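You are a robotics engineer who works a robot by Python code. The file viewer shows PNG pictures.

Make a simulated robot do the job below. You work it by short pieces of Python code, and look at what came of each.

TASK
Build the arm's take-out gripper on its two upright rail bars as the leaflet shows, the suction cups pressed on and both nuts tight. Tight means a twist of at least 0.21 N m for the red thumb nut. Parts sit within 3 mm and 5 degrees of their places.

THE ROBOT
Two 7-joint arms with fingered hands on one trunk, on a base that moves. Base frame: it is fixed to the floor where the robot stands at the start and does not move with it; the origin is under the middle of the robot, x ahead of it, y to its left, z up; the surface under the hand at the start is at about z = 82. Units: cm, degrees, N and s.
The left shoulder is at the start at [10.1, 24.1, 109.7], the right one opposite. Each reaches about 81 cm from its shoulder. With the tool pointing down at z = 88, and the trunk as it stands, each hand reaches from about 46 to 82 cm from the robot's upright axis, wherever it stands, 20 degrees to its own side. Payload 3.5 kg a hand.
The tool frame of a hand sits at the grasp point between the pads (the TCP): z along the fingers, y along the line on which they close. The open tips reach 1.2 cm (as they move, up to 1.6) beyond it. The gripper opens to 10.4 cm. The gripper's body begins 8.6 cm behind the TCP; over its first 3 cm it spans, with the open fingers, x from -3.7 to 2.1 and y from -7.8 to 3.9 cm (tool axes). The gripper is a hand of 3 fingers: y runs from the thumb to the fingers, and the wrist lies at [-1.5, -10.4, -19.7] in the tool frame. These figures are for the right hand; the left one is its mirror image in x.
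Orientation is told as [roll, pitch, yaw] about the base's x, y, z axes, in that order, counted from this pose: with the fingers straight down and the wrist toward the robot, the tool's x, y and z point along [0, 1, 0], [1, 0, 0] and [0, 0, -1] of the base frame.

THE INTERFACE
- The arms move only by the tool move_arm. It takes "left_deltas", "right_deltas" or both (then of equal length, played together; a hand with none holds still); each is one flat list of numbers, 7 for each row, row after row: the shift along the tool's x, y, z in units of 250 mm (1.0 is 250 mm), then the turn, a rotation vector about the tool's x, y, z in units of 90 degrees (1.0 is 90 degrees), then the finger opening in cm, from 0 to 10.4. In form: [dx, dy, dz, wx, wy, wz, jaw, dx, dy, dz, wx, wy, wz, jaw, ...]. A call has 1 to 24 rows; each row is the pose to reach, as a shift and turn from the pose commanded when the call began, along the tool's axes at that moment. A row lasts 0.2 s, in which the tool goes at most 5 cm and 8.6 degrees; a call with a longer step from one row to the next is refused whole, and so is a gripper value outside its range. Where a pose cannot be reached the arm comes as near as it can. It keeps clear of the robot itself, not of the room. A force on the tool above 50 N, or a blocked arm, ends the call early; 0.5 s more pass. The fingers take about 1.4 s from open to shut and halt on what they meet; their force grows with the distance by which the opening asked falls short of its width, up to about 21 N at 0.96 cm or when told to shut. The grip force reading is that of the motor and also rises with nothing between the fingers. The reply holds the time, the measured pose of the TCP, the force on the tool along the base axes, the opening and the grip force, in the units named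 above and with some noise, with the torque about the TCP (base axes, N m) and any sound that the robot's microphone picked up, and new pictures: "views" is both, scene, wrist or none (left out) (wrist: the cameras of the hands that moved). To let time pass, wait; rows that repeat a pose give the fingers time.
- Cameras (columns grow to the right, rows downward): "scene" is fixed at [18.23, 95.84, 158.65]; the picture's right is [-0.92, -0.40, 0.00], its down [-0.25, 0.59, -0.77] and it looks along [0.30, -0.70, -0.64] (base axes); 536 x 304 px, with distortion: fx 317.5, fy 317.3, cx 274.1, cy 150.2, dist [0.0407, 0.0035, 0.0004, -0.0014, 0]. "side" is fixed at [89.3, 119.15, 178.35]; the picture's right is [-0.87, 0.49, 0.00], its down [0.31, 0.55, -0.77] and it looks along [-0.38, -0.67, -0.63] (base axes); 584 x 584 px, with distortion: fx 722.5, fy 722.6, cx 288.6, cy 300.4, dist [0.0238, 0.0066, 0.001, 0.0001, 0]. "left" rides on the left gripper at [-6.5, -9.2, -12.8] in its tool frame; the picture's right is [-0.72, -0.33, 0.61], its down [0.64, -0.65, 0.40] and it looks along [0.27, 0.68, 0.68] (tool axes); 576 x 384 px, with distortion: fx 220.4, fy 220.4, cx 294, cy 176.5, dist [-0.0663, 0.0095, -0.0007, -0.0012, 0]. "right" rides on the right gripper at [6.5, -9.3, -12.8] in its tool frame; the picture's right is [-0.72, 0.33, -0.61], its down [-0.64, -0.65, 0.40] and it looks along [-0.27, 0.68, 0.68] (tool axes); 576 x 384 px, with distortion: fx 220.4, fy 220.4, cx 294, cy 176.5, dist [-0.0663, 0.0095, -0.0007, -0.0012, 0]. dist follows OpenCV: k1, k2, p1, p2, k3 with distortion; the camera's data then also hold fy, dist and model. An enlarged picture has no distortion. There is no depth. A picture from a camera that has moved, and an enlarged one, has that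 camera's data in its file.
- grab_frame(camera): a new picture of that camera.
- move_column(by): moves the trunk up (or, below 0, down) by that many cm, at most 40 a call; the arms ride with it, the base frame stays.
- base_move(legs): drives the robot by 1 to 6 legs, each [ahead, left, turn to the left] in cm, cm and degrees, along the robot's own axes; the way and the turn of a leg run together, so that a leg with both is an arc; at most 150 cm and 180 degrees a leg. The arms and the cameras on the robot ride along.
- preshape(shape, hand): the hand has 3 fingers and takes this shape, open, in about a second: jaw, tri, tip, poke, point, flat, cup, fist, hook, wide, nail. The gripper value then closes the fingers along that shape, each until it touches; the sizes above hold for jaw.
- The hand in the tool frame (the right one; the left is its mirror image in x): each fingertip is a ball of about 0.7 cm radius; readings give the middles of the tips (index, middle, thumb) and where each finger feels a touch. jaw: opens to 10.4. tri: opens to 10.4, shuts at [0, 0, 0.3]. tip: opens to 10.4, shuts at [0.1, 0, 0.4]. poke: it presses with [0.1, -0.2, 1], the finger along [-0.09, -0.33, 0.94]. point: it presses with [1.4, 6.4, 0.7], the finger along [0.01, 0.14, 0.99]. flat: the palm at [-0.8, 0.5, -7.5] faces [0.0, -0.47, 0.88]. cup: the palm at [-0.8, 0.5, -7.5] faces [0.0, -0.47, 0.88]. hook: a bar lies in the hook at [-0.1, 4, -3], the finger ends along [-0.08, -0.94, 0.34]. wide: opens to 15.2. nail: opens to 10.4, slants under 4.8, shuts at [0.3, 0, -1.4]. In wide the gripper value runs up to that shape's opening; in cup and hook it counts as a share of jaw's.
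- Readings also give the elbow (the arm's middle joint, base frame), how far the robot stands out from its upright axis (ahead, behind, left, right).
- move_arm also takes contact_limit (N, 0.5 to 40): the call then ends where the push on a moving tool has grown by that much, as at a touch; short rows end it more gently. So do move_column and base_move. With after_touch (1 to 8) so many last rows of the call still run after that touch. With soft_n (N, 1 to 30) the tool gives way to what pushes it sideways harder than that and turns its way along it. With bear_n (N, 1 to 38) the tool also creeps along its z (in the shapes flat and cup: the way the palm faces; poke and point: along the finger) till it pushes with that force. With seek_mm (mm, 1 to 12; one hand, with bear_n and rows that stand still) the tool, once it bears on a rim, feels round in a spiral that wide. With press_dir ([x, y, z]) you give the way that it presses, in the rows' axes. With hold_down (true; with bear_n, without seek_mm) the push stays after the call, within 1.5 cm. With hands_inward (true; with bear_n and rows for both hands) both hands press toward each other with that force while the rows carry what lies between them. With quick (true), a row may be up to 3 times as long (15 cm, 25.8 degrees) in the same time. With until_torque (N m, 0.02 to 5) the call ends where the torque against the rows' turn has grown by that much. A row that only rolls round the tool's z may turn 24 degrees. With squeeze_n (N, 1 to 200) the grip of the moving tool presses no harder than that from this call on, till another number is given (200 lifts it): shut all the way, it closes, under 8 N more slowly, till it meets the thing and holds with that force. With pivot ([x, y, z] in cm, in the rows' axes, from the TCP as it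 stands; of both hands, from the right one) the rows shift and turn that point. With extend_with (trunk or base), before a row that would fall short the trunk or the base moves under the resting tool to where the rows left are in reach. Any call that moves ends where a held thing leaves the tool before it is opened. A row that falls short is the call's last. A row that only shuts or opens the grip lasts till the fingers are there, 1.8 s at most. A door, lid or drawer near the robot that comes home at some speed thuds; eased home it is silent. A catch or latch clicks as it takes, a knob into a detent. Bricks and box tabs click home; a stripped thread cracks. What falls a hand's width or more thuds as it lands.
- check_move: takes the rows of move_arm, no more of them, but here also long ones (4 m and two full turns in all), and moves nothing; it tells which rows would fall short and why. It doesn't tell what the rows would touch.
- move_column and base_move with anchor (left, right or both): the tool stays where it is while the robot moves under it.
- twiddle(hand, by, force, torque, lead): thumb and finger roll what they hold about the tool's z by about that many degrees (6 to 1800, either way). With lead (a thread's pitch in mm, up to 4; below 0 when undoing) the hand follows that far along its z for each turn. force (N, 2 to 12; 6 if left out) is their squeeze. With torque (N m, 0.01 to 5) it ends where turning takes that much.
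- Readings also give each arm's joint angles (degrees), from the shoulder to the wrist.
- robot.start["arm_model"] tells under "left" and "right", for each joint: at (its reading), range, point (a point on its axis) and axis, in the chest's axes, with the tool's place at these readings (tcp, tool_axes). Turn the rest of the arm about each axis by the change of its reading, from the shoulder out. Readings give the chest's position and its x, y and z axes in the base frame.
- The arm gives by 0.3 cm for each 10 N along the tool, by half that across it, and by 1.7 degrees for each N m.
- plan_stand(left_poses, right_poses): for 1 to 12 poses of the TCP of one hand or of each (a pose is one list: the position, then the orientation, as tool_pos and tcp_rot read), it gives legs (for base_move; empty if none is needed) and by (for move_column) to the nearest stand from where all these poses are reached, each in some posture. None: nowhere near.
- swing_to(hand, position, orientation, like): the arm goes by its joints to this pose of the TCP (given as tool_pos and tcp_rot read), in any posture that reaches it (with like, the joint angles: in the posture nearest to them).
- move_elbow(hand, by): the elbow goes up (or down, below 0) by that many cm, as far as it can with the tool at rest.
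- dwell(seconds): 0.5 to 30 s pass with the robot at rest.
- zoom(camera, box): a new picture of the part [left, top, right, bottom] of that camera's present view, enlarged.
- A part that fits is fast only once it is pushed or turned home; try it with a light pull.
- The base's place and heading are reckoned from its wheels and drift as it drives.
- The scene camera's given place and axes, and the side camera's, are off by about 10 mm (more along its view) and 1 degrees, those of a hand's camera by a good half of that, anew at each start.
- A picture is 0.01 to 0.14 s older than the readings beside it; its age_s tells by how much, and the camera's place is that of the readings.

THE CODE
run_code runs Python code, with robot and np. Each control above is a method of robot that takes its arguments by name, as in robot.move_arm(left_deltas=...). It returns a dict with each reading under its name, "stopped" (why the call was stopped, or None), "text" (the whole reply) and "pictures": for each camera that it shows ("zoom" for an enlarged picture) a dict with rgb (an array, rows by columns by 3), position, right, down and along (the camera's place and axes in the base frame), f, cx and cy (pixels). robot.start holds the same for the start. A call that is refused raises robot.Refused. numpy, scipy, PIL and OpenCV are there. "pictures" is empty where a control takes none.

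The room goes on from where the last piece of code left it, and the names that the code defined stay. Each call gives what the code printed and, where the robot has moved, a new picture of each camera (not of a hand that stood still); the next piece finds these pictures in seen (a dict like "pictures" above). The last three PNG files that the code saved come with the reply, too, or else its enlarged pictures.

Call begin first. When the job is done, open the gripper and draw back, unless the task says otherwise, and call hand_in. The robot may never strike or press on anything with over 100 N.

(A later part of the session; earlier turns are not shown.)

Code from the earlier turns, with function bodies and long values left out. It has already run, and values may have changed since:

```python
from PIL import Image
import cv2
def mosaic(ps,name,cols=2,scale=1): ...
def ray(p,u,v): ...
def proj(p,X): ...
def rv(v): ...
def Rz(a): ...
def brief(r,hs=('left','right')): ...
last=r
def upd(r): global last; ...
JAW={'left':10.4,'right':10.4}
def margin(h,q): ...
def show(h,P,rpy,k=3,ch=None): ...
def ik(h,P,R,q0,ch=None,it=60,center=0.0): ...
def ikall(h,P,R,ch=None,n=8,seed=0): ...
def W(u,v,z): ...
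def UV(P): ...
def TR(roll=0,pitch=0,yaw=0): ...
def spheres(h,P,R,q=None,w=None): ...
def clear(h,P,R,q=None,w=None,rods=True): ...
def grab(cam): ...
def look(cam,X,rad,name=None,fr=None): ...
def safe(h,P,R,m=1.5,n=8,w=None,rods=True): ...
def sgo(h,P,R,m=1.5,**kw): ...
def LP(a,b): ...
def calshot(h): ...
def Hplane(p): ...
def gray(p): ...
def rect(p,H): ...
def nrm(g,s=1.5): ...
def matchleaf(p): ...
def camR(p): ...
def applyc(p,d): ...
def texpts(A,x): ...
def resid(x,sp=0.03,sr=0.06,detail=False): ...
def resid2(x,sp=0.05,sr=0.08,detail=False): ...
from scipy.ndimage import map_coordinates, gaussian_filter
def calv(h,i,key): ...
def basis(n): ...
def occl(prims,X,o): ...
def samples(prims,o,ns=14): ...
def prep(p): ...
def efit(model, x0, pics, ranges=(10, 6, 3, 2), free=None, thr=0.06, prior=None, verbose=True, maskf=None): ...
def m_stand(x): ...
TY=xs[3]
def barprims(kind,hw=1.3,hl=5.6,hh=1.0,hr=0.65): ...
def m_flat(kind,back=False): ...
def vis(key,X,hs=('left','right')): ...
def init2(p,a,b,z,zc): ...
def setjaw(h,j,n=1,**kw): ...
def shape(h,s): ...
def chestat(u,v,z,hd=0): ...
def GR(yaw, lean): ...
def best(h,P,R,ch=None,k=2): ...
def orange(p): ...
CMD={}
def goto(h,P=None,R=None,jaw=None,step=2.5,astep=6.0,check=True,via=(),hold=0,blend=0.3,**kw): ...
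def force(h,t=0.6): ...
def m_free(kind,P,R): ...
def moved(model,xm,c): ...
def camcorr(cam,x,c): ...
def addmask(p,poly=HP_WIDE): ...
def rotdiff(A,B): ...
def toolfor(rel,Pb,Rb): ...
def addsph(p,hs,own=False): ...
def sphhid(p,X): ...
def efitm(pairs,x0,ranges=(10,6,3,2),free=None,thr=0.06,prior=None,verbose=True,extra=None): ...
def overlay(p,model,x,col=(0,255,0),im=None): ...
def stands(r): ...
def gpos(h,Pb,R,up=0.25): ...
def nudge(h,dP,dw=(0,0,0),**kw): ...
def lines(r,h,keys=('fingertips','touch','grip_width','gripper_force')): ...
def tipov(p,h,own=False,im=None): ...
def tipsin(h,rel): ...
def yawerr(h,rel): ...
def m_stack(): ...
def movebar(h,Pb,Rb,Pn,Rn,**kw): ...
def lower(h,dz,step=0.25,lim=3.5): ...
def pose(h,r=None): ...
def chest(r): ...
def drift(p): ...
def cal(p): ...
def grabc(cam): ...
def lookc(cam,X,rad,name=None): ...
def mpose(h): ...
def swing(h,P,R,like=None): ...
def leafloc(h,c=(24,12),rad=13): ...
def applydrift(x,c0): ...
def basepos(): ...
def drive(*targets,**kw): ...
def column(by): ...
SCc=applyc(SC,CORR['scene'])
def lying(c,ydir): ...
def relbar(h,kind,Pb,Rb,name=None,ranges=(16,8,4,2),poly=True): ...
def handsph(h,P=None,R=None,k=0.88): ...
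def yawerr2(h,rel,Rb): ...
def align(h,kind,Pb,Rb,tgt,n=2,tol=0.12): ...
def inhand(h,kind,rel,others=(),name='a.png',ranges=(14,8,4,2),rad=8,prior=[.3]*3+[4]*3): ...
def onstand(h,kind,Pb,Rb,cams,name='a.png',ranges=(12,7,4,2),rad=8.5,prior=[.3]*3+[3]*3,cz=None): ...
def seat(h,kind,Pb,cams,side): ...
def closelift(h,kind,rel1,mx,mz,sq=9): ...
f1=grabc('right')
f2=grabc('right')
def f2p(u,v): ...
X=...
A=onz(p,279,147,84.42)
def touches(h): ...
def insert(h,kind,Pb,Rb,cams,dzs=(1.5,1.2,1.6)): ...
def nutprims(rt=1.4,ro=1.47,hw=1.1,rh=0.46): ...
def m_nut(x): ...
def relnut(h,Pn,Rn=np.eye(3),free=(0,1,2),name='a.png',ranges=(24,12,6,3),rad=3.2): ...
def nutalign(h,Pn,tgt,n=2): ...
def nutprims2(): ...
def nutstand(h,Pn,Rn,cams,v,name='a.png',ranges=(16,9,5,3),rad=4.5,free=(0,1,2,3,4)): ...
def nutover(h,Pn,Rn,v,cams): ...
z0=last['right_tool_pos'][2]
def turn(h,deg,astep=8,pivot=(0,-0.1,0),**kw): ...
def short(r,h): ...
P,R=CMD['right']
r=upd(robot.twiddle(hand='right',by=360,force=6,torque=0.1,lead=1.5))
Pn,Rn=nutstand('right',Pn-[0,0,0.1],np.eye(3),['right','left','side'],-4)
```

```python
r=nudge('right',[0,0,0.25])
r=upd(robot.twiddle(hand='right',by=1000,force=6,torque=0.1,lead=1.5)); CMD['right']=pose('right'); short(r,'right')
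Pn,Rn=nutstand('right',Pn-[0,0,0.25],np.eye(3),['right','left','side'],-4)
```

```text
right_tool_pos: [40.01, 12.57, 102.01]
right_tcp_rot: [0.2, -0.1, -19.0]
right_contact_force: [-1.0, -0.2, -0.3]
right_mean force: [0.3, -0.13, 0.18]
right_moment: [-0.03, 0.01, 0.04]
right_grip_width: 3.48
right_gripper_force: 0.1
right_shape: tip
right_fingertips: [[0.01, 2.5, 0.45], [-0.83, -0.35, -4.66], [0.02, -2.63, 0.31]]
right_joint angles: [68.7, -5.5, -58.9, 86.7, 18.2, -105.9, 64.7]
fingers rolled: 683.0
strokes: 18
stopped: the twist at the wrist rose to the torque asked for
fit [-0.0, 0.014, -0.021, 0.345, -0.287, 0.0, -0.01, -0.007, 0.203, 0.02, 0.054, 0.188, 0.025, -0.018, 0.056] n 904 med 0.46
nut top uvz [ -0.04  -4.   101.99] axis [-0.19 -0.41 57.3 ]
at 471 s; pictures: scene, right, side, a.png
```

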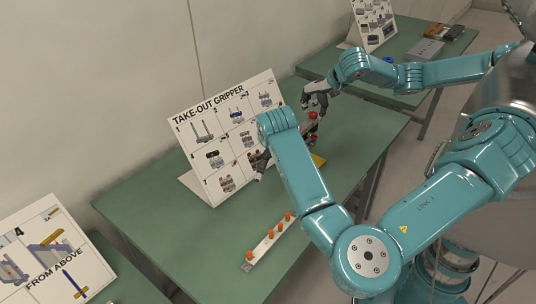

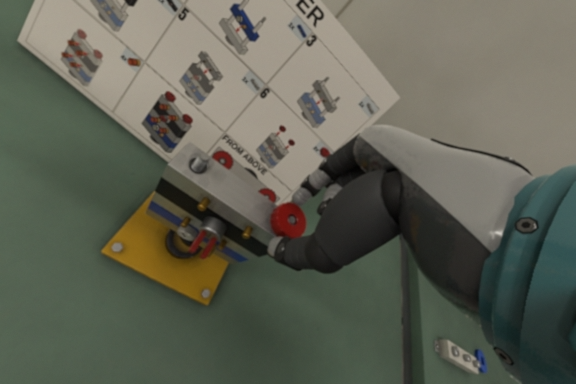

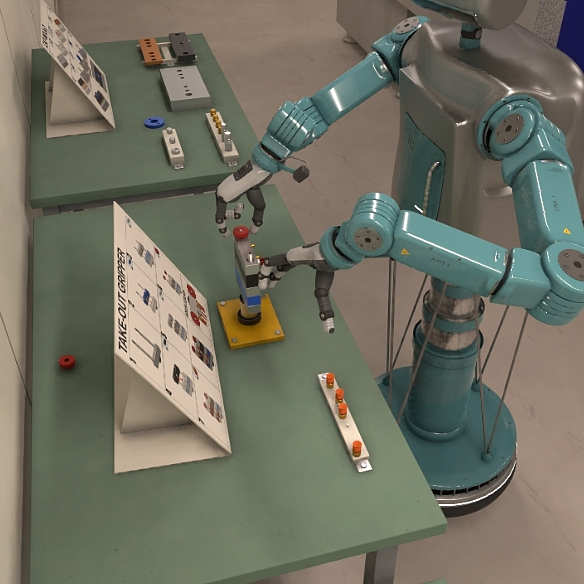

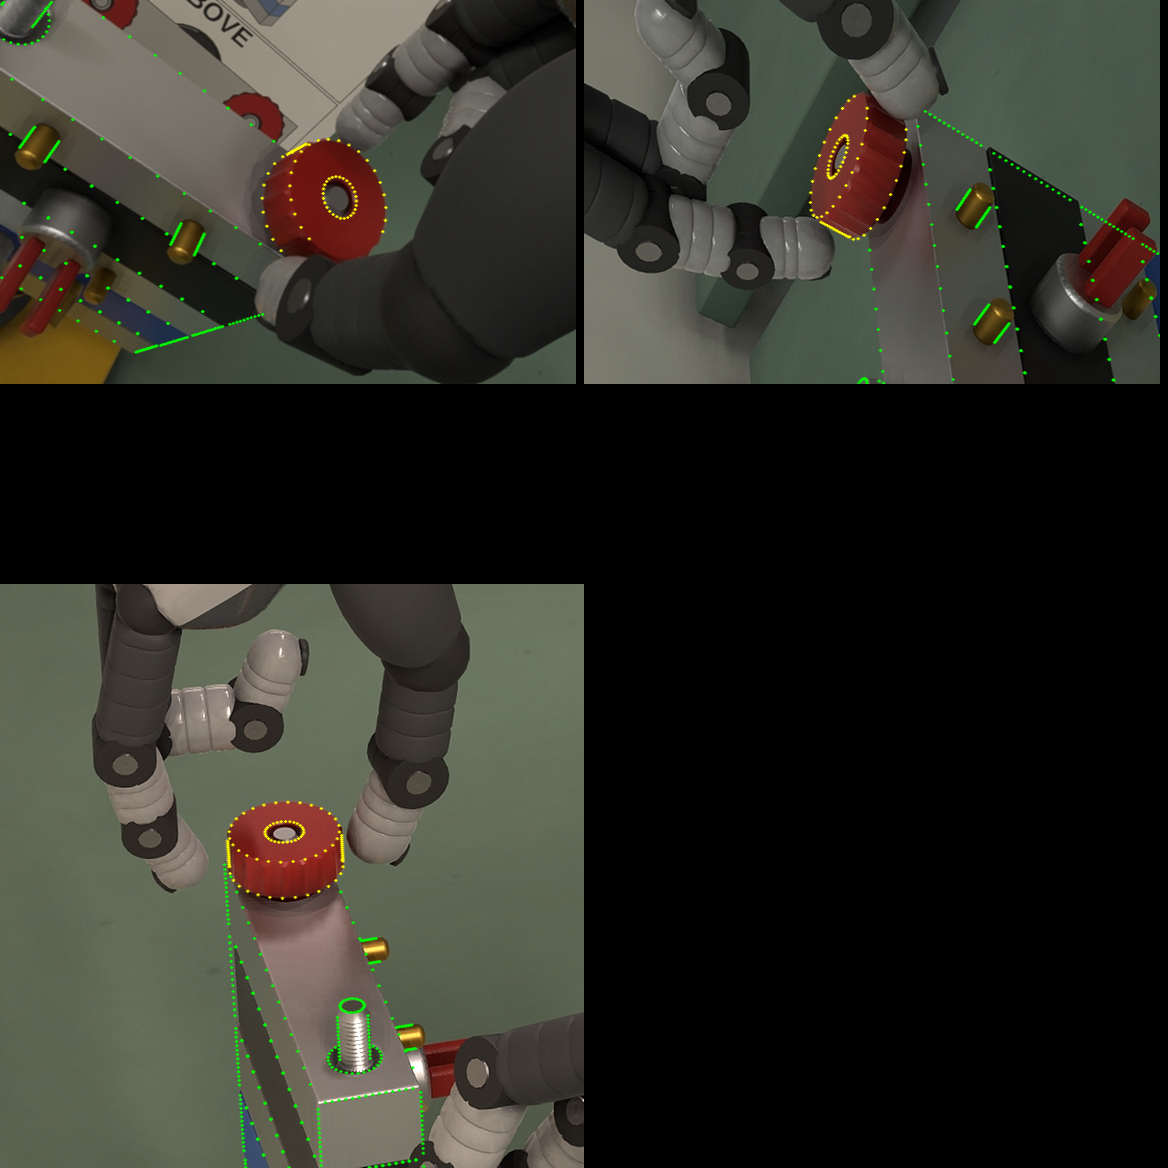

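```python
setjaw('right',5.0)
P,R=CMD['right']; r=goto('right',P,GR(45,0),astep=8)
shape('right','tri'); setjaw('right',4.0)
reln,Pn_=nutalign('right',Pn+[0,0,0.2],[0,-0.1,-0.15],3)
def moment(h,n=6):
    M=[];F=[]
    for i in range(n):
        r=upd(robot.dwell(seconds=0.5)); M.append(r[h+'_moment']); F.append(r[h+'_mean force'])
    return np.mean(M,0),np.mean(F,0)
M0,F0=moment('right'); print('zero',M0,F0)
r=setjaw('right',0,n=3,squeeze_n=200); lines(r,'right'); print(moment('right',4))
def tighten(h,M0,goal=0.28,maxdeg=45,stepdeg=3):
    tot=0
    while tot<maxdeg:
        r=turn(h,stepdeg,astep=1.5); tot+=stepdeg
        M,F=moment(h,3); tq=M[2]-M0[2]; print('   deg',tot,'torque %.3f'%tq,'F',F)
        if r['stopped'] or tq>goal or np.abs(F).max()>20: break
    M,F=moment(h,6); print('held torque %.3f'%(M[2]-M0[2]),F); lines(last,h)
    return M[2]-M0[2]
im0=lookc('left',W(0,-4,101.5),2.2)
tq=tighten('right',M0)
mosaic([im0,lookc('left',W(0,-4,101.5),2.2)],'a.png')
```

```text
fit [0.201, -0.124, -0.15, 0.0, 0.0, 0.0] n 76 med 0.49
nut in tool [ 0.11 -0.08 -0.06]
fit [-0.146, -0.075, -0.065, 0.0, 0.0, 0.0] n 76 med 0.3
nut in tool [-0.02  0.   -0.12]
fit [0.096, 0.089, -0.015, 0.0, 0.0, 0.0] n 74 med 0.37
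nut in tool [ 0.01 -0.11 -0.17]
zero [-0.    0.01 -0.  ] [ 0.1  -0.03  0.05]
right_grip_width: 2.32 ; right_gripper_force: 14.9 ; right_fingertips: [[0.92, 1.67, 0.34], [-0.94, 1.61, 0.32], [-0.11, -2.09, 0.23]] ; right_touch: [[0.75, 1.23, 0.41], [-0.59, 1.26, 0.32], [0.15, -1.54, 0.23]]
(array([ 0.03, -0.01, -0.02]), array([ 0.32, -0.35, -0.19]))
turn [-0.2, -0.2, 26.8] [39.97, 12.58, 101.79] F [-0.6, 0.2, 0.0] M [-0.02, 0.03, 0.04] None []
   deg 3 torque 0.027 F [-0.38  0.14 -0.25]
turn [-0.1, 0.1, 24.0] [39.81, 12.74, 101.76] F [-0.4, 0.0, 0.5] M [0.02, -0.01, 0.02] None []
   deg 6 torque 0.033 F [-0.19 -0.31  0.11]
turn [0.0, 0.1, 21.0] [39.82, 12.68, 101.77] F [-0.3, -0.7, -0.6] M [0.02, 0.0, 0.05] None []
   deg 9 torque 0.113 F [-0.85 -0.53 -0.05]
turn [0.0, 0.0, 18.1] [39.77, 12.73, 101.78] F [-0.7, 0.4, -0.3] M [0.02, -0.02, 0.16] None []
   deg 12 torque 0.163 F [-0.39  0.43  0.08]
turn [-0.1, 0.0, 15.3] [39.89, 12.67, 101.93] F [0.6, -0.1, 0.0] M [-0.03, -0.05, 0.16] None []
   deg 15 torque 0.137 F [-0.14  0.86 -0.08]
turn [0.2, -0.1, 12.1] [39.89, 12.69, 101.93] F [-0.6, 3.2, 0.5] M [0.04, -0.01, 0.21] None []
   deg 18 torque 0.180 F [-0.94  2.47 -0.04]
turn [0.2, 0.4, 9.3] [39.89, 12.7, 101.93] F [-0.6, 2.3, 0.7] M [0.0, -0.02, 0.18] None []
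   deg 21 torque 0.180 F [-0.45  2.85 -0.01]
turn [-0.3, 0.1, 6.4] [39.91, 12.72, 101.92] F [-3.1, 1.7, 0.2] M [0.05, 0.02, 0.18] None []
   deg 24 torque 0.183 F [-1.91  3.05 -0.13]
turn [-0.2, 0.0, 3.0] [39.92, 12.67, 101.93] F [-3.0, 2.3, -0.1] M [0.01, 0.01, 0.18] None []
   deg 27 torque 0.207 F [-1.39  2.87  0.01]
turn [0.0, -0.1, 0.4] [39.92, 12.67, 101.93] F [-1.2, 2.7, -0.2] M [0.0, -0.04, 0.22] None []
   deg 30 torque 0.220 F [-1.27  2.36  0.08]
turn [0.0, 0.0, -2.6] [39.93, 12.64, 101.92] F [-3.1, 0.4, 0.3] M [0.01, 0.02, 0.2] None []
   deg 33 torque 0.213 F [-2.79  0.79  0.17]
turn [-0.1, 0.0, -5.5] [39.93, 12.64, 101.92] F [-1.9, 1.4, -0.4] M [0.01, -0.02, 0.21] None []
   deg 36 torque 0.200 F [-2.12  2.37  0.17]
turn [0.0, -0.3, -8.5] [39.92, 12.63, 101.91] F [-0.6, 2.2, 1.5] M [0.03, -0.02, 0.23] None []
   deg 39 torque 0.220 F [-1.41  2.26  1.17]
turn [-0.2, 0.1, -11.7] [39.92, 12.62, 101.92] F [-1.5, 2.2, -0.4] M [0.04, -0.04, 0.23] None []
   deg 42 torque 0.220 F [-1.27  3.    0.16]
turn [0.0, -0.1, -14.6] [39.91, 12.62, 101.92] F [-2.2, 2.8, 0.5] M [-0.03, 0.01, 0.22] None []
   deg 45 torque 0.250 F [-1.33  3.07 -0.08]
held torque 0.227 [-1.21  3.   -0.1 ]
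right_grip_width: 1.87 ; right_gripper_force: 20.7 ; right_fingertips: [[0.94, 1.54, 0.42], [-0.84, 1.64, 0.36], [-0.02, -2.06, 0.31]] ; right_touch: [[0.61, 1.16, 0.36], [-0.56, 1.12, 0.4], [0.05, -1.6, 0.29]]
at 521 s; pictures: scene, right, side, a.png
```

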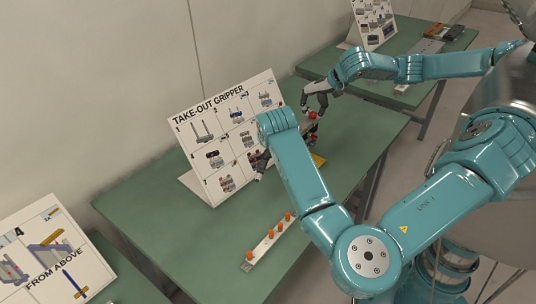

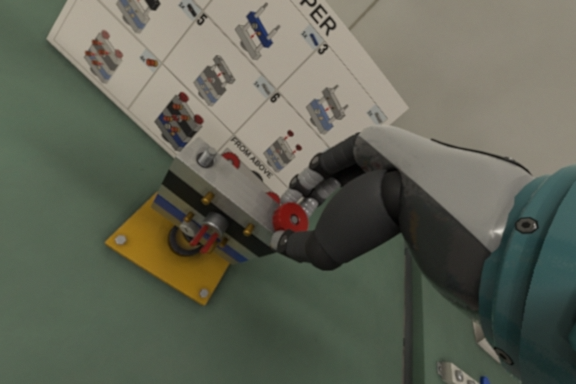

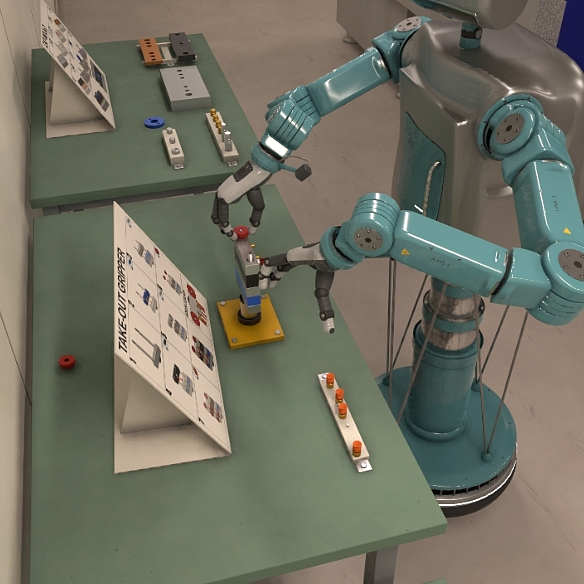

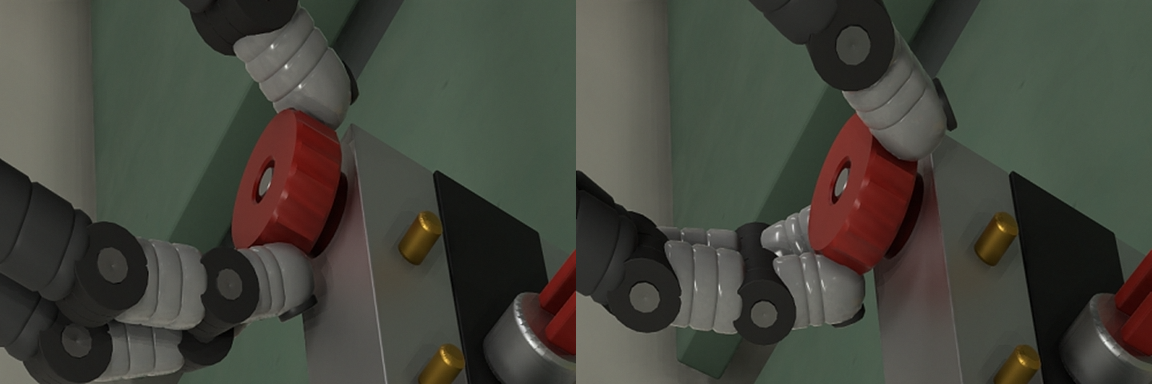

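```python
def knurl(cam,Pn):
    p=lookc(cam,Pn-[0,0,0.5],2.2); d=p['position']-Pn; a0=np.degrees(np.arctan2(d[1],d[0]))
    th=np.radians(a0+np.arange(-60,60,0.5)); zs=np.linspace(-0.15,-0.95,24)
    X=np.array([[Pn+[1.45*np.cos(t),1.45*np.sin(t),z] for t in th] for z in zs]); uv=proj(p,X.reshape(-1,3))
    im=np.stack([map_coordinates(p['rgb'][...,k].astype(float),[uv[:,1],uv[:,0]],order=1) for k in range(3)],1).reshape(len(zs),len(th),3)
    return im
def kview(ks,name):
    M=np.vstack([np.pad(k,((0,2),(0,0),(0,0))) for k in ks]); M=np.clip(M*2,0,255).astype(np.uint8); Image.fromarray(cv2.resize(M,None,fx=3,fy=1.5)).save(name)
def tighten(h,M0,Pn,cam,goal=0.29,maxdeg=48,stepdeg=4):
    tot=0; ks=[knurl(cam,Pn)]
    while tot<maxdeg:
        r=turn(h,stepdeg,astep=2); tot+=stepdeg
        M,F=moment(h,3); tq=M[2]-M0[2]; print('   deg',tot,'torque %.3f'%tq,'F',F); ks.append(knurl(cam,Pn))
        if r['stopped'] or tq>goal or np.abs(F).max()>20: break
    M,F=moment(h,6); print('held torque %.3f'%(M[2]-M0[2]),F); lines(last,h); kview(ks,'b.png')
    return M[2]-M0[2]
setjaw('right',4.5)
P,R=CMD['right']; r=goto('right',P,GR(35,0),astep=8)
reln,Pn_=nutalign('right',Pn+[0,0,0.2],[0,-0.1,-0.15],2)
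r=setjaw('right',0,n=5,squeeze_n=200); lines(r,'right')
tq=tighten('right',M0,Pn+[0,0,0.1],'left',maxdeg=44)
```

```text
fit [0.068, -0.266, -0.013, 0.0, 0.0, 0.0] n 86 med 0.36
nut in tool [ 0.15 -0.21 -0.19]
fit [0.065, -0.126, -0.212, 0.0, 0.0, 0.0] n 81 med 0.39
nut in tool [ 0.01 -0.09 -0.12]
right_grip_width: 1.89 ; right_gripper_force: 21.6 ; right_fingertips: [[0.9, 1.49, 0.43], [-0.91, 1.53, 0.42], [0.01, -2.04, 0.27]] ; right_touch: [[0.7, 1.37, 0.4], [-0.69, 1.14, 0.4], [0.03, -1.49, 0.34]]
turn [-0.2, 0.0, 15.4] [39.88, 12.65, 101.86] F [-0.3, -0.8, -1.3] M [0.0, -0.01, 0.07] None []
   deg 4 torque 0.117 F [-0.05  0.12 -0.03]
turn [0.0, 0.0, 11.9] [39.86, 12.69, 101.86] F [0.4, 0.5, 0.1] M [0.0, -0.03, 0.18] None []
   deg 8 torque 0.207 F [0.04 0.32 0.14]
turn [0.0, 0.1, 8.1] [39.87, 12.67, 101.85] F [0.1, -1.0, -0.1] M [0.0, -0.01, 0.22] None []
   deg 12 torque 0.237 F [ 0.34 -2.04  0.05]
turn [0.0, -0.2, 3.9] [39.94, 12.56, 101.86] F [1.2, -4.2, 0.4] M [-0.01, 0.01, 0.23] None []
   deg 16 torque 0.247 F [ 0.67 -2.5   0.13]
turn [0.1, 0.0, -0.1] [39.94, 12.6, 101.87] F [0.8, -0.2, -0.8] M [-0.02, -0.04, 0.25] None []
   deg 20 torque 0.223 F [0.08 0.39 0.08]
turn [0.1, 0.0, -4.0] [39.89, 12.8, 101.9] F [-0.5, 0.8, -0.3] M [-0.02, -0.01, 0.22] None []
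   deg 24 torque 0.257 F [-0.21  1.46 -0.05]
turn [0.1, -0.2, -8.2] [39.89, 12.78, 101.9] F [1.1, 3.6, -0.1] M [0.02, -0.03, 0.37] None []
   deg 28 torque 0.280 F [1.64 2.89 0.02]
turn [0.1, 0.0, -11.9] [39.87, 12.57, 101.85] F [-0.1, 1.1, 0.0] M [-0.01, -0.01, 0.31] None []
   deg 32 torque 0.257 F [0.7  0.98 0.17]
turn [0.3, 0.2, -16.1] [39.97, 12.83, 101.87] F [4.2, 4.1, 0.0] M [0.03, -0.01, 0.2] None []
   deg 36 torque 0.110 F [4.09 4.71 0.15]
turn [0.2, 0.0, -20.1] [39.89, 13.02, 102.0] F [3.4, 6.7, 0.1] M [0.03, -0.01, 0.1] None []
   deg 40 torque 0.050 F [ 2.8  6.4 -0.2]
turn [0.3, 0.1, -24.3] [39.9, 13.0, 101.99] F [2.1, 5.6, 0.5] M [0.0, 0.0, 0.05] None []
   deg 44 torque 0.087 F [2.6  5.6  0.15]
held torque 0.135 [3.   6.02 0.03]
right_grip_width: 1.92 ; right_gripper_force: 20.6 ; right_fingertips: [[0.78, 1.51, 0.42], [-0.88, 1.82, 0.51], [-0.01, -1.87, 0.26]] ; right_touch: [[0.6, 1.06, 0.36], [-0.64, 1.38, 0.46], [-0.17, -1.52, 0.3]]
at 554 s; pictures: scene, right, side, a.png, b.png
```

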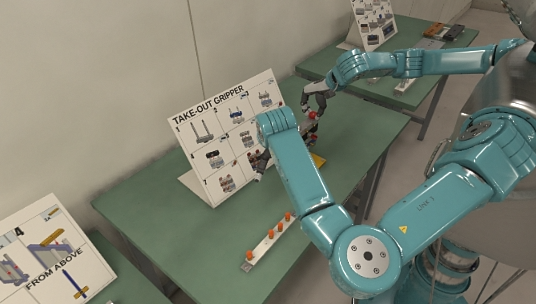

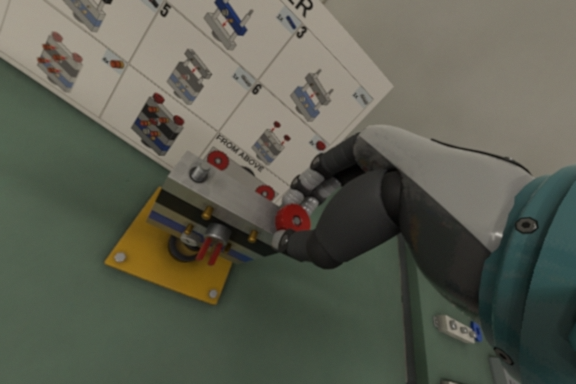

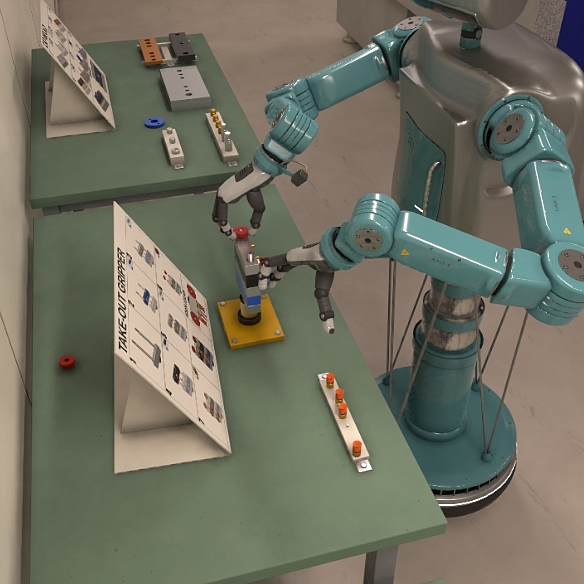

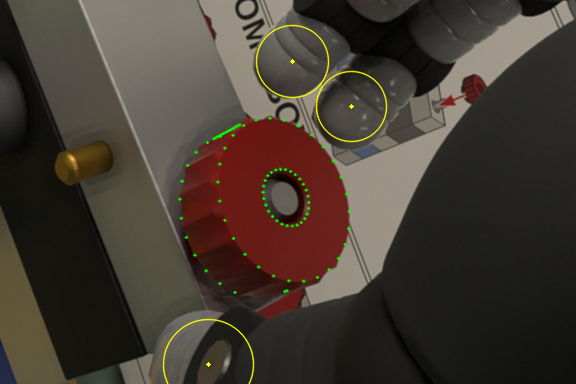

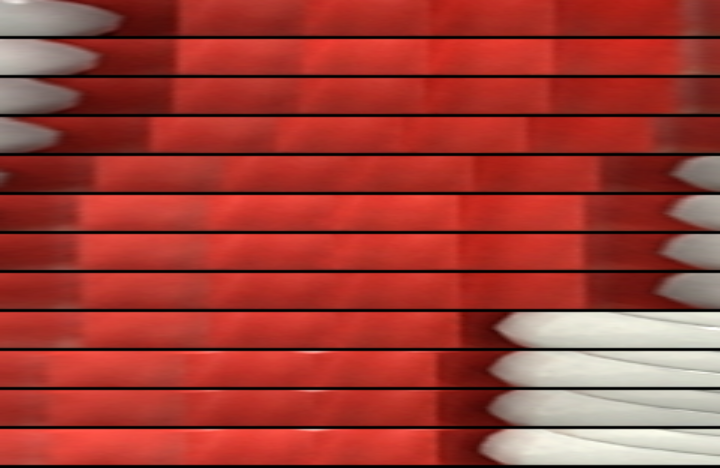

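```python
print(last['text'])
ims=[lookc('left',W(0,-4,101.5),3),lookc('right',W(0,-4,101.5),3),lookc('side',W(0,-4,101.5),4)]
r=setjaw('right',4.5); print(moment('right',2))
ims.append(lookc('side',W(0,-4,101.5),4))
mosaic(ims,'b.png')
Pn,Rn=nutstand('right',Pn,np.eye(3),['right','left','side'],-4)
import os; print(sorted(os.listdir('.'))[-20:])
```

```text
clock: 554.5
left_tool_pos: [44.15, 40.69, 104.1]
left_tcp_rot: [20.0, 0.0, -79.9]
left_contact_force: [0.4, 0.3, -0.1]
left_mean force: [0.11, 0.09, 0.26]
left_moment: [-0.02, 0.01, 0.0]
left_grip_width: 13.45
left_gripper_force: 0.1
left_shape: wide
left_fingertips: [[-0.64, 7.36, -0.65], [1.04, 7.43, -0.55], [0.0, -7.56, -0.67]]
left_joint angles: [44.4, 70.9, -26.9, 110.6, 87.8, -66.2, -42.5]
left_elbow: [16.02, 66.76, 115.48]
right_tool_pos: [39.92, 13.01, 102.0]
right_tcp_rot: [0.4, -0.1, -24.2]
right_contact_force: [3.0, 5.8, 0.1]
right_mean force: [3.22, 5.64, -0.23]
right_moment: [0.01, -0.01, 0.12]
right_grip_width: 1.92
right_gripper_force: 20.6
right_shape: tri
right_fingertips: [[0.78, 1.51, 0.42], [-0.88, 1.82, 0.51], [-0.01, -1.87, 0.26]]
right_touch: [[0.6, 1.06, 0.36], [-0.64, 1.38, 0.46], [-0.17, -1.52, 0.3]]
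right_joint angles: [78.5, -2.9, -71.0, 84.5, 31.2, -103.4, 79.9]
right_elbow: [16.31, -7.74, 114.53]
trunk travel left (down, up): [-32.2, 43.2]
robot x, y, heading: [-12.11, 20.16, -15.1]
stands out: [57.6, 24.0, 59.5, 29.7]
chest position: [-8.22, 19.4, 122.8]
chest axes: [[0.959, -0.2612, -0.11], [0.2628, 0.9649, -0.0007], [0.1063, -0.0282, 0.9939]]
(array([ 0.02,  0.  , -0.01]), array([ 0.17,  0.1 , -0.05]))
fit [-0.014, -0.034, -0.018, 0.248, -0.116, 0.0, 0.075, 0.01, 0.187, 0.015, 0.092, 0.179, 0.008, -0.055, 0.017] n 921 med 0.46
nut top uvz [ -0.04  -4.04 101.97] axis [-0.05 -0.27 57.3 ]
['.link', '.mark', '.new', '.shown', 'a.png', 'b.png', 'c.png', 'now.json', 'pics', 'printed.txt']
at 558 s; pictures: scene, right, side, b.png, a.png
```

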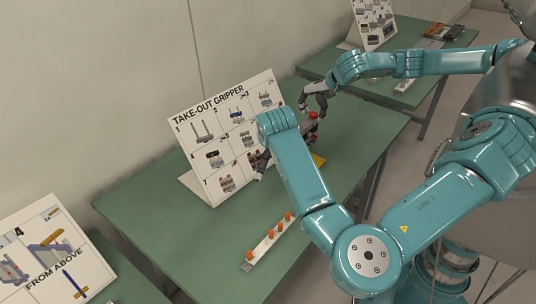

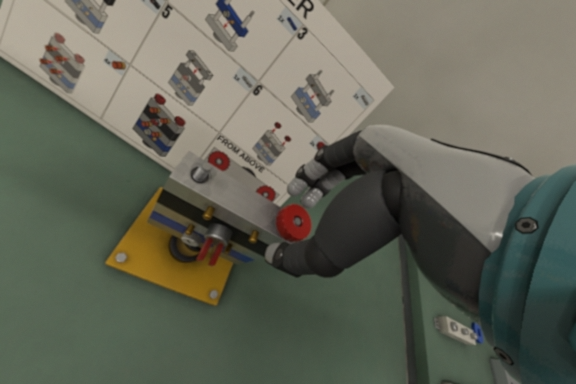

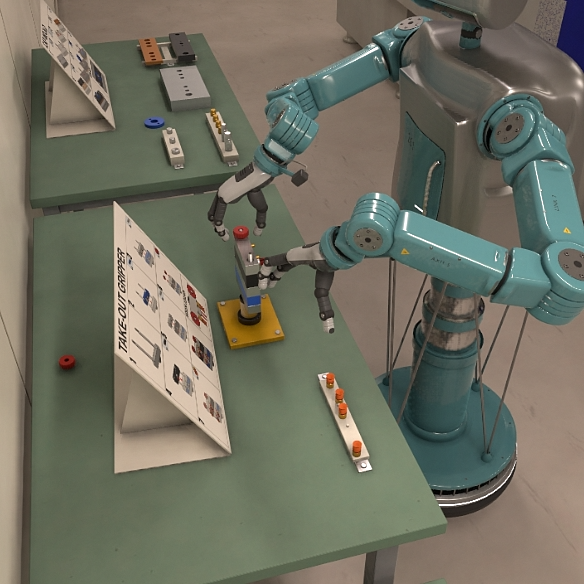

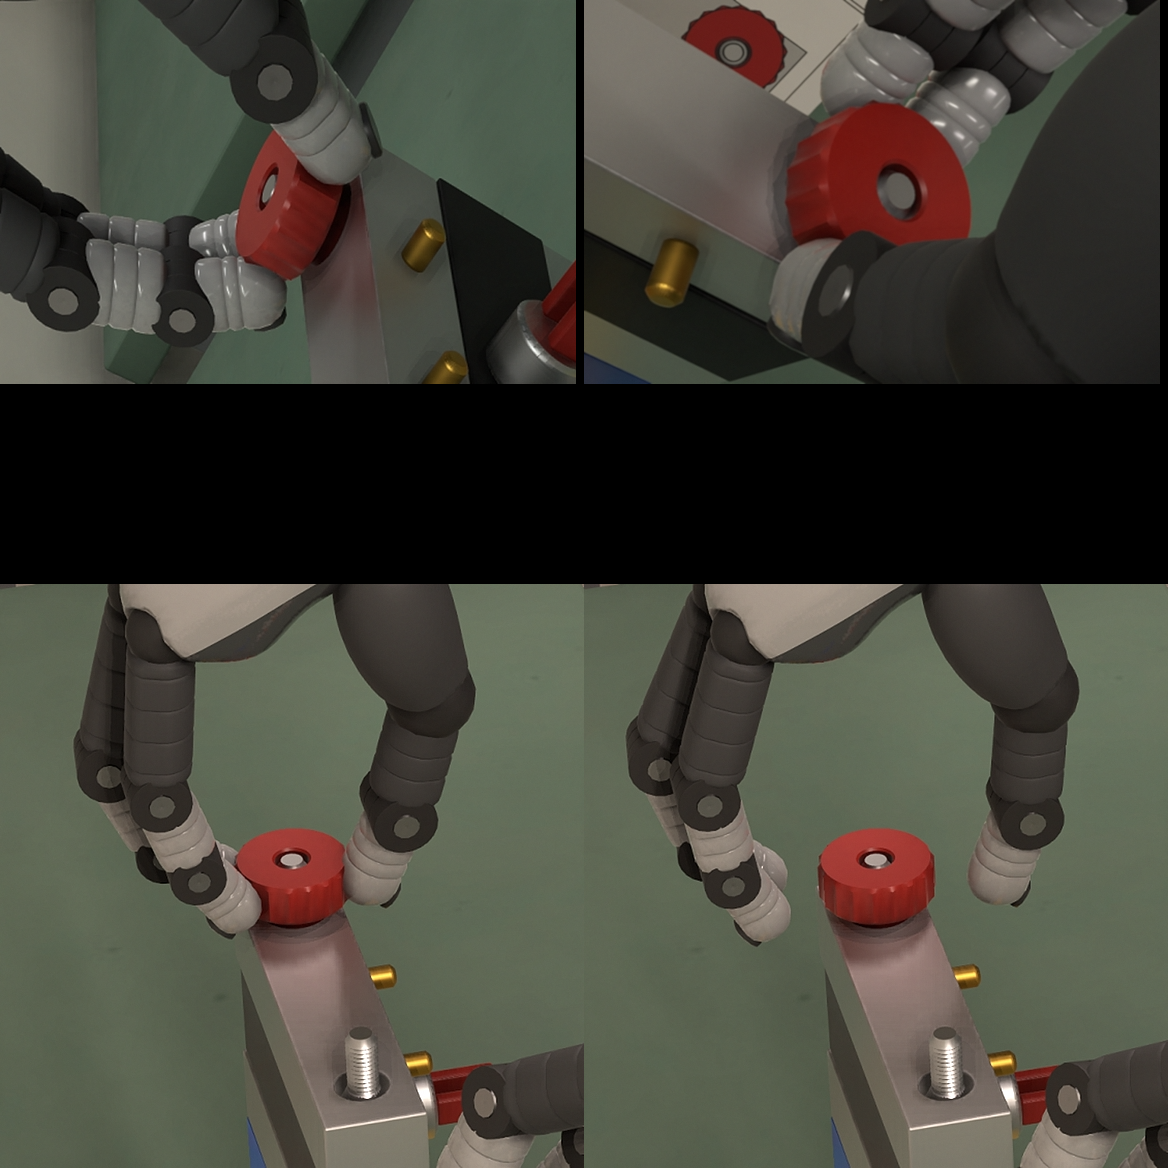

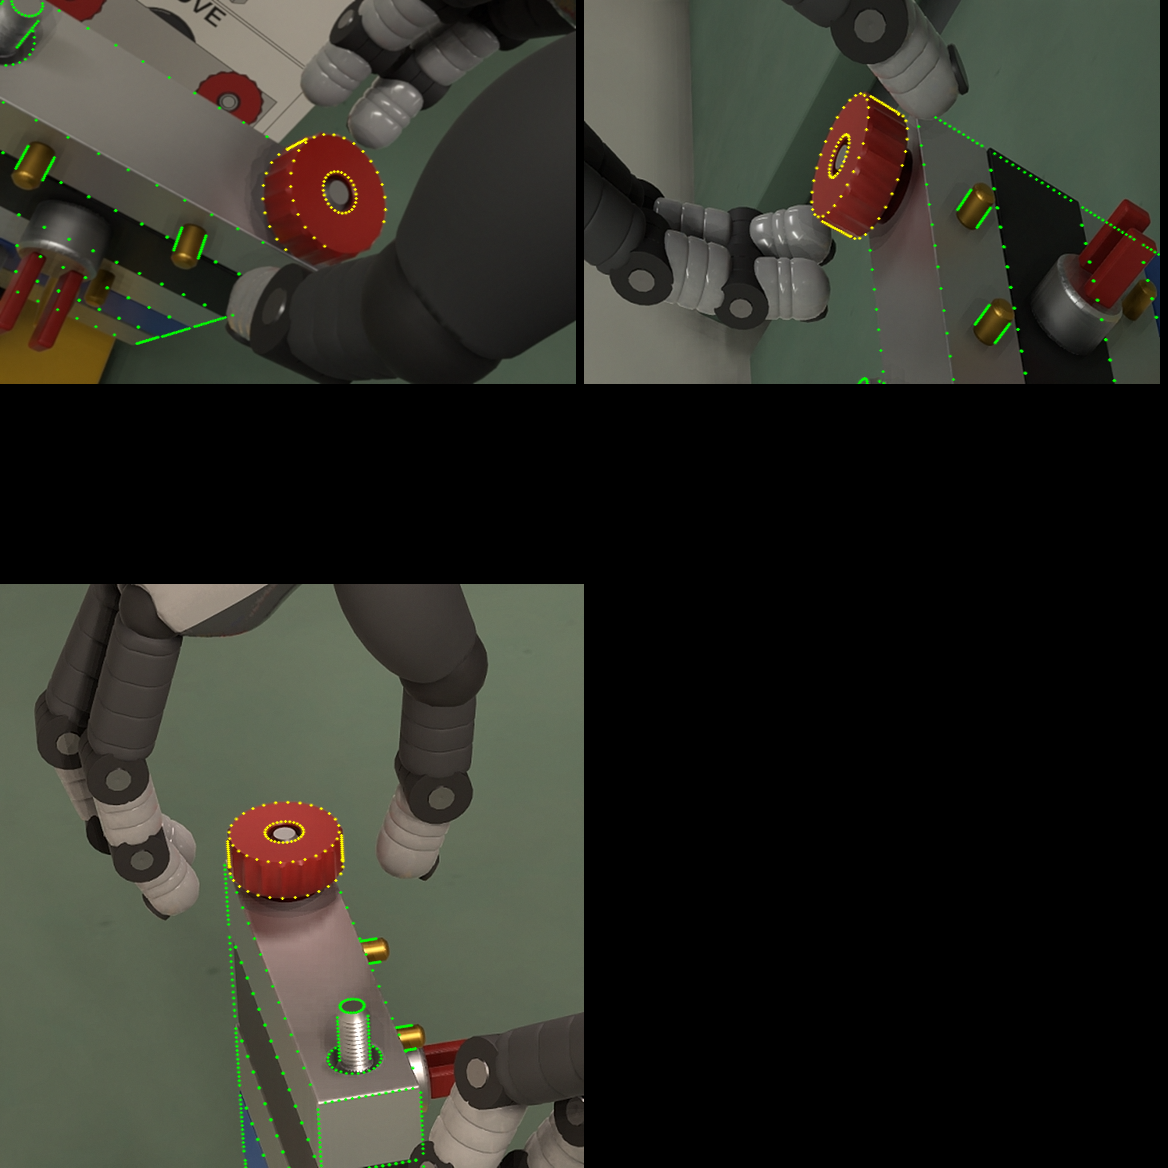

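```python
fs=sorted([f for f in os.listdir('pics') if 'zoom' in f and f.endswith('.png')],key=lambda f:int(f.split('_')[0]))
print(fs[-22:])
ims=[np.array(Image.open('pics/'+f).convert('RGB'))[40:344,140:444] for f in fs[-19:-7]]
mosaic(ims,'a.png',4)
```

```text
['1164_zoom.png', '1170_zoom.png', '1173_zoom.png', '1176_zoom.png', '1182_zoom.png', '1188_zoom.png', '1194_zoom.png', '1200_zoom.png', '1206_zoom.png', '1212_zoom.png', '1218_zoom.png', '1224_zoom.png', '1230_zoom.png', '1236_zoom.png', '1242_zoom.png', '1251_zoom.png', '1253_zoom.png', '1255_zoom.png', '1260_zoom.png', '1262_zoom.png', '1264_zoom.png', '1266_zoom.png']
at 558 s; pictures: a.png
```

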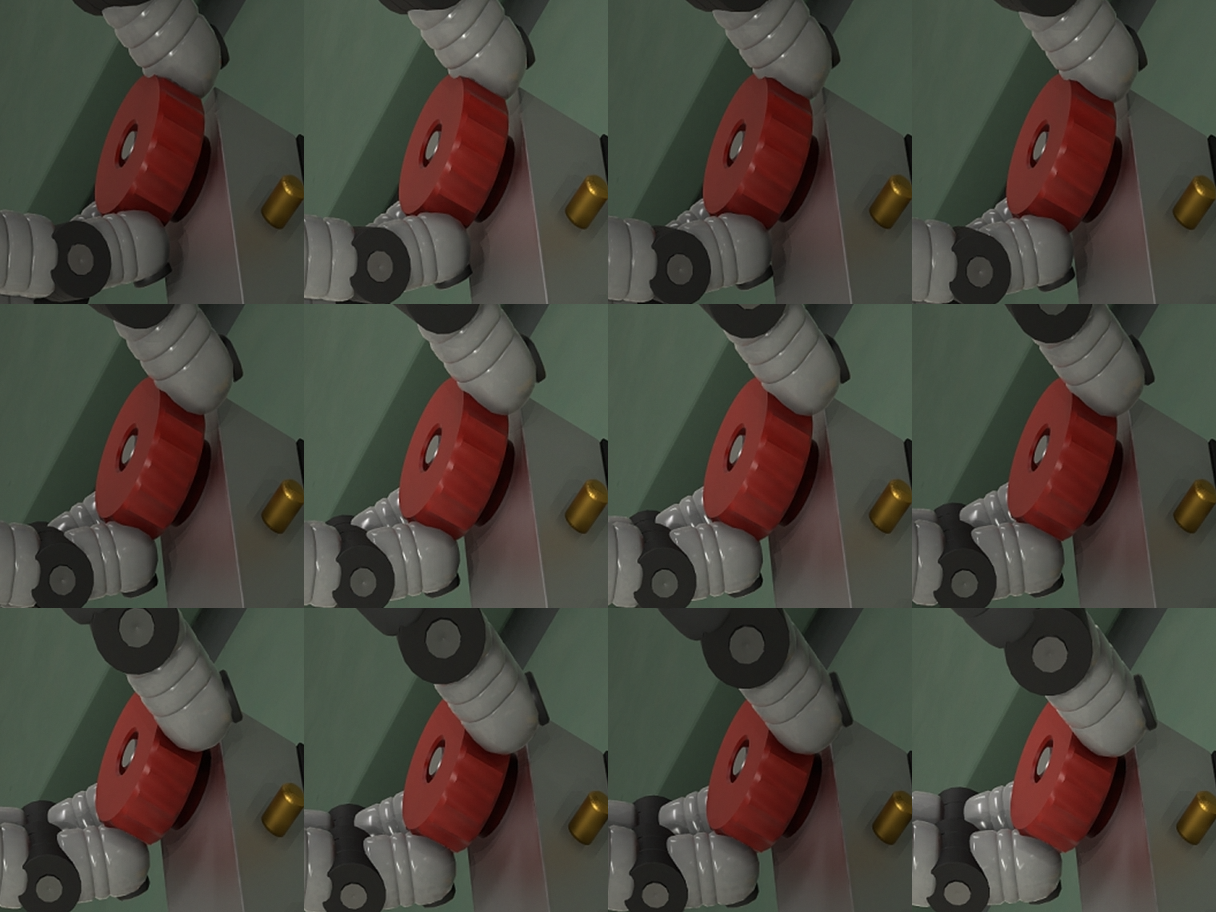

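```python
KNOWN=('clock','left','right','trunk travel','robot x','stands out','chest')
def upd(r):
    global last
    if 'left_tool_pos' in r:
        last=r
        ex_=[l for l in r['text'].split('\n') if l and not l.startswith(KNOWN) and not l.startswith('stopped')]
        if ex_: print('NOTE',ex_)
    return r
def knurlset(cam,Pn):
    fr=grabc(cam); p0=lookc(cam,Pn-[0,0,0.5],2.2)
    d=p0['position']-Pn; a0=np.degrees(np.arctan2(d[1],d[0]))
    th=np.radians(a0+np.arange(-60,60,0.5)); zs=np.linspace(-0.15,-0.95,24)
    X=np.array([[Pn+[1.45*np.cos(t),1.45*np.sin(t),z] for t in th] for z in zs]); uv=proj(p0,X.reshape(-1,3))
    def shot():
        p=cal(look(cam,Pn-[0,0,0.5],2.2,fr=fr))
        return np.stack([map_coordinates(p['rgb'][...,k].astype(float),[uv[:,1],uv[:,0]],order=1) for k in range(3)],1).reshape(len(zs),len(th),3)
    return shot
def tighten(h,M0,Pn,cam,goal=0.29,maxdeg=30,stepdeg=4):
    shot=knurlset(cam,Pn); tot=0; ks=[shot()]; best_=0
    while tot<maxdeg:
        r=turn(h,stepdeg,astep=2); tot+=stepdeg
        M,F=moment(h,3); tq=M[2]-M0[2]; print('   deg',tot,'torque %.3f'%tq,'F',F); ks.append(shot()); best_=max(best_,tq)
        if r['stopped'] or tq>goal or np.abs(F).max()>20 or tq<best_-0.08: break
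    M,F=moment(h,6); print('held torque %.3f'%(M[2]-M0[2]),F); lines(last,h); ks.append(shot()); kview(ks,'b.png')
    return M[2]-M0[2]
P,R=CMD['right']; r=goto('right',P,GR(45,0),astep=8); brief(r,['right'])
reln,Pn_=nutalign('right',Pn+[0,0,0.2],[0,-0.15,-0.15],2)
r=setjaw('right',0,n=5,squeeze_n=200); lines(r,'right')
tq=tighten('right',M0,Pn+[0,0,0.1],'left',maxdeg=28)
```

```text
right pos [39.79, 12.73, 101.83] rot [-0.4, 0.1, 29.9] F [0.4, 0.1, 0.1] M [0.01, 0.03, -0.03] w 4.44 gf 0.0 q [80.1, 11.2, -71.0, 89.0, 55.9, -72.2, 28.0]
fit [0.086, -0.123, -0.121, 0.0, 0.0, 0.0] n 77 med 0.41
nut in tool [-0.06 -0.1  -0.15]
right_grip_width: 2.07 ; right_gripper_force: 21.0 ; right_fingertips: [[0.94, 1.69, 0.45], [-0.87, 1.55, 0.44], [-0.11, -2.04, 0.28]] ; right_touch: [[0.59, 1.32, 0.39], [-0.66, 1.19, 0.43], [-0.02, -1.56, 0.31]]
turn [-0.2, 0.3, 25.9] [39.77, 12.74, 101.83] F [-1.2, 1.8, 0.1] M [0.01, -0.07, 0.13] None []
   deg 4 torque 0.143 F [-0.83  2.31 -0.04]
turn [-0.1, 0.1, 22.3] [39.78, 12.73, 101.84] F [-1.9, 2.7, 0.3] M [0.03, -0.01, 0.19] None []
   deg 8 torque 0.230 F [-0.79  3.1  -0.06]
turn [-0.4, 0.2, 18.4] [39.87, 12.46, 101.92] F [-1.0, -0.5, -0.6] M [0.01, 0.01, 0.18] None []
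   deg 12 torque 0.183 F [ 0.12 -0.6  -0.21]
turn [-0.2, 0.1, 14.3] [39.87, 12.42, 101.9] F [-0.8, -0.9, -0.2] M [0.02, -0.04, 0.23] None []
   deg 16 torque 0.257 F [ 0.12 -1.12 -0.1 ]
turn [-0.3, 0.1, 10.4] [39.88, 12.43, 101.91] F [0.5, -1.6, 0.2] M [-0.02, 0.03, 0.27] None []
   deg 20 torque 0.263 F [ 0.63 -3.12  0.11]
turn [-0.3, 0.1, 6.6] [39.88, 12.44, 101.92] F [-2.6, -4.7, 0.3] M [-0.04, 0.0, 0.27] None []
   deg 24 torque 0.303 F [-1.63 -3.54  0.35]
held torque 0.295 [-1.67 -3.92  0.29]
right_grip_width: 1.97 ; right_gripper_force: 20.8 ; right_fingertips: [[0.82, 1.72, 0.38], [-0.93, 1.46, 0.28], [-0.07, -2.04, 0.22]] ; right_touch: [[0.67, 1.3, 0.4], [-0.64, 1.12, 0.38], [-0.09, -1.48, 0.27]]
at 578 s; pictures: scene, right, side, a.png, b.png
```

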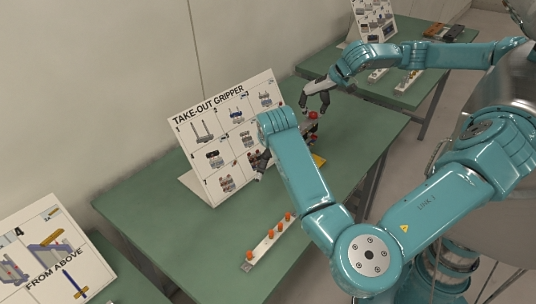

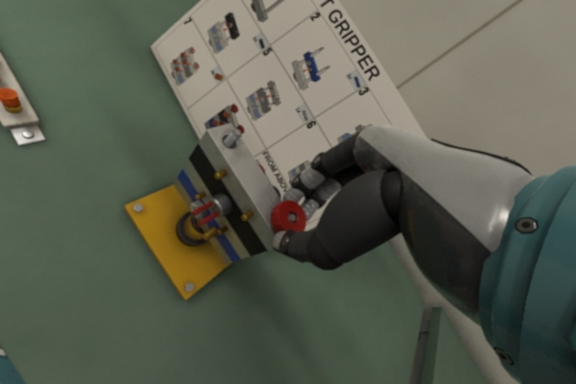

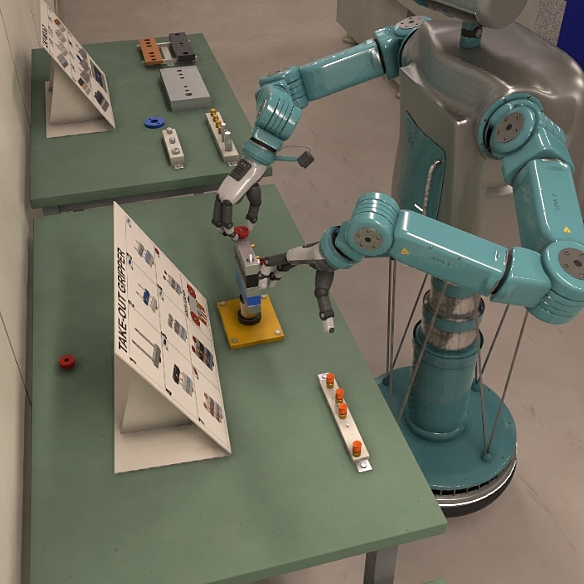

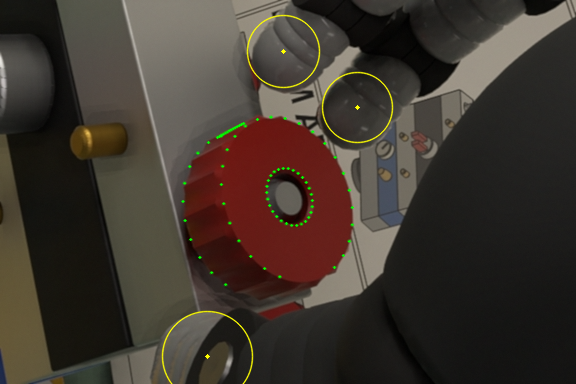

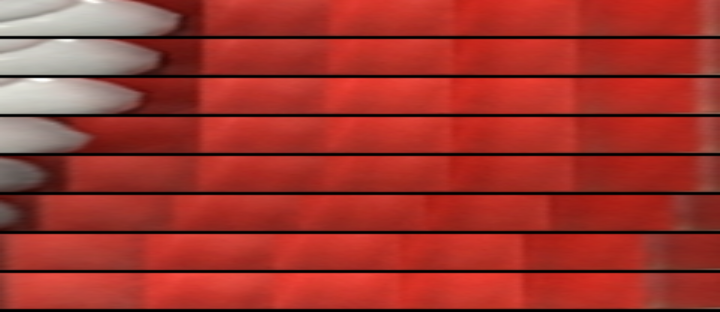

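```python
setjaw('right',5.0); r=nudge('right',[0,0,5],step=1.5)
r=sgo('right',W(2,-22,110),GR(40,0),step=3)
r=sgo('right',W(12,-28,100),GR(55,-25),step=3); brief(r,['right'])
g1=grabc('right')
def bearing(p,u,v):
    o,d=ray(p,u,v); return UV(o)[:2],(d@Rz(TY))[:2]/np.linalg.norm(d[:2])
Ls=[bearing(SCc,190,0),bearing(SCc,203,100),bearing(f1,530/1.5,5/1.5),bearing(f1,470/1.5,78/1.5),bearing(f2,273/1.5,4/1.5),bearing(f2,267/1.5,35/1.5)]
A=sum(np.eye(2)-np.outer(d,d) for o,d in Ls); b=sum((np.eye(2)-np.outer(d,d))@o for o,d in Ls); X=np.linalg.solve(A,b); print('wall seam',X,[round(float(np.cross(d,X-o)),2) for o,d in Ls])
g2=lookc('right',W(26,-6,92),18); mosaic([g1,g2],'a.png',1,1.5)
```

```text
off by [-0.35  0.32  0.15] [ 0.05  0.13 -0.86]
CHECK: right hand would fall short: row 6 (row 6: the arm is stretched; short by 1.7 cm and 3.0 degrees; the last pose is in reach with the trunk moved by -10.0 cm; with extend_with the robot looks for a place from which the rows are in reach)
right fingertips at the last pose, as now bent (base frame): [[46.7, -10.6, 100.0], [47.8, -11.9, 99.2], [42.3, -15.4, 99.7]]
Traceback (most recent call last):
  File "code84", line 4, in <module>
    r=sgo('right',W(12,-28,100),GR(55,-25),step=3); brief(r,['right'])
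  File "code9", line 23, in sgo
    return goto(h,P,R,**kw)
  File "code22", line 16, in goto
    print('CHECK:',c['text']); raise RuntimeError('would fall short')
                               ^^^^^^^^^^^^^^^^^^^^^^^^^^^^^^^^^^^^^^
RuntimeError: would fall short
at 583 s; pictures: scene, right, side
```

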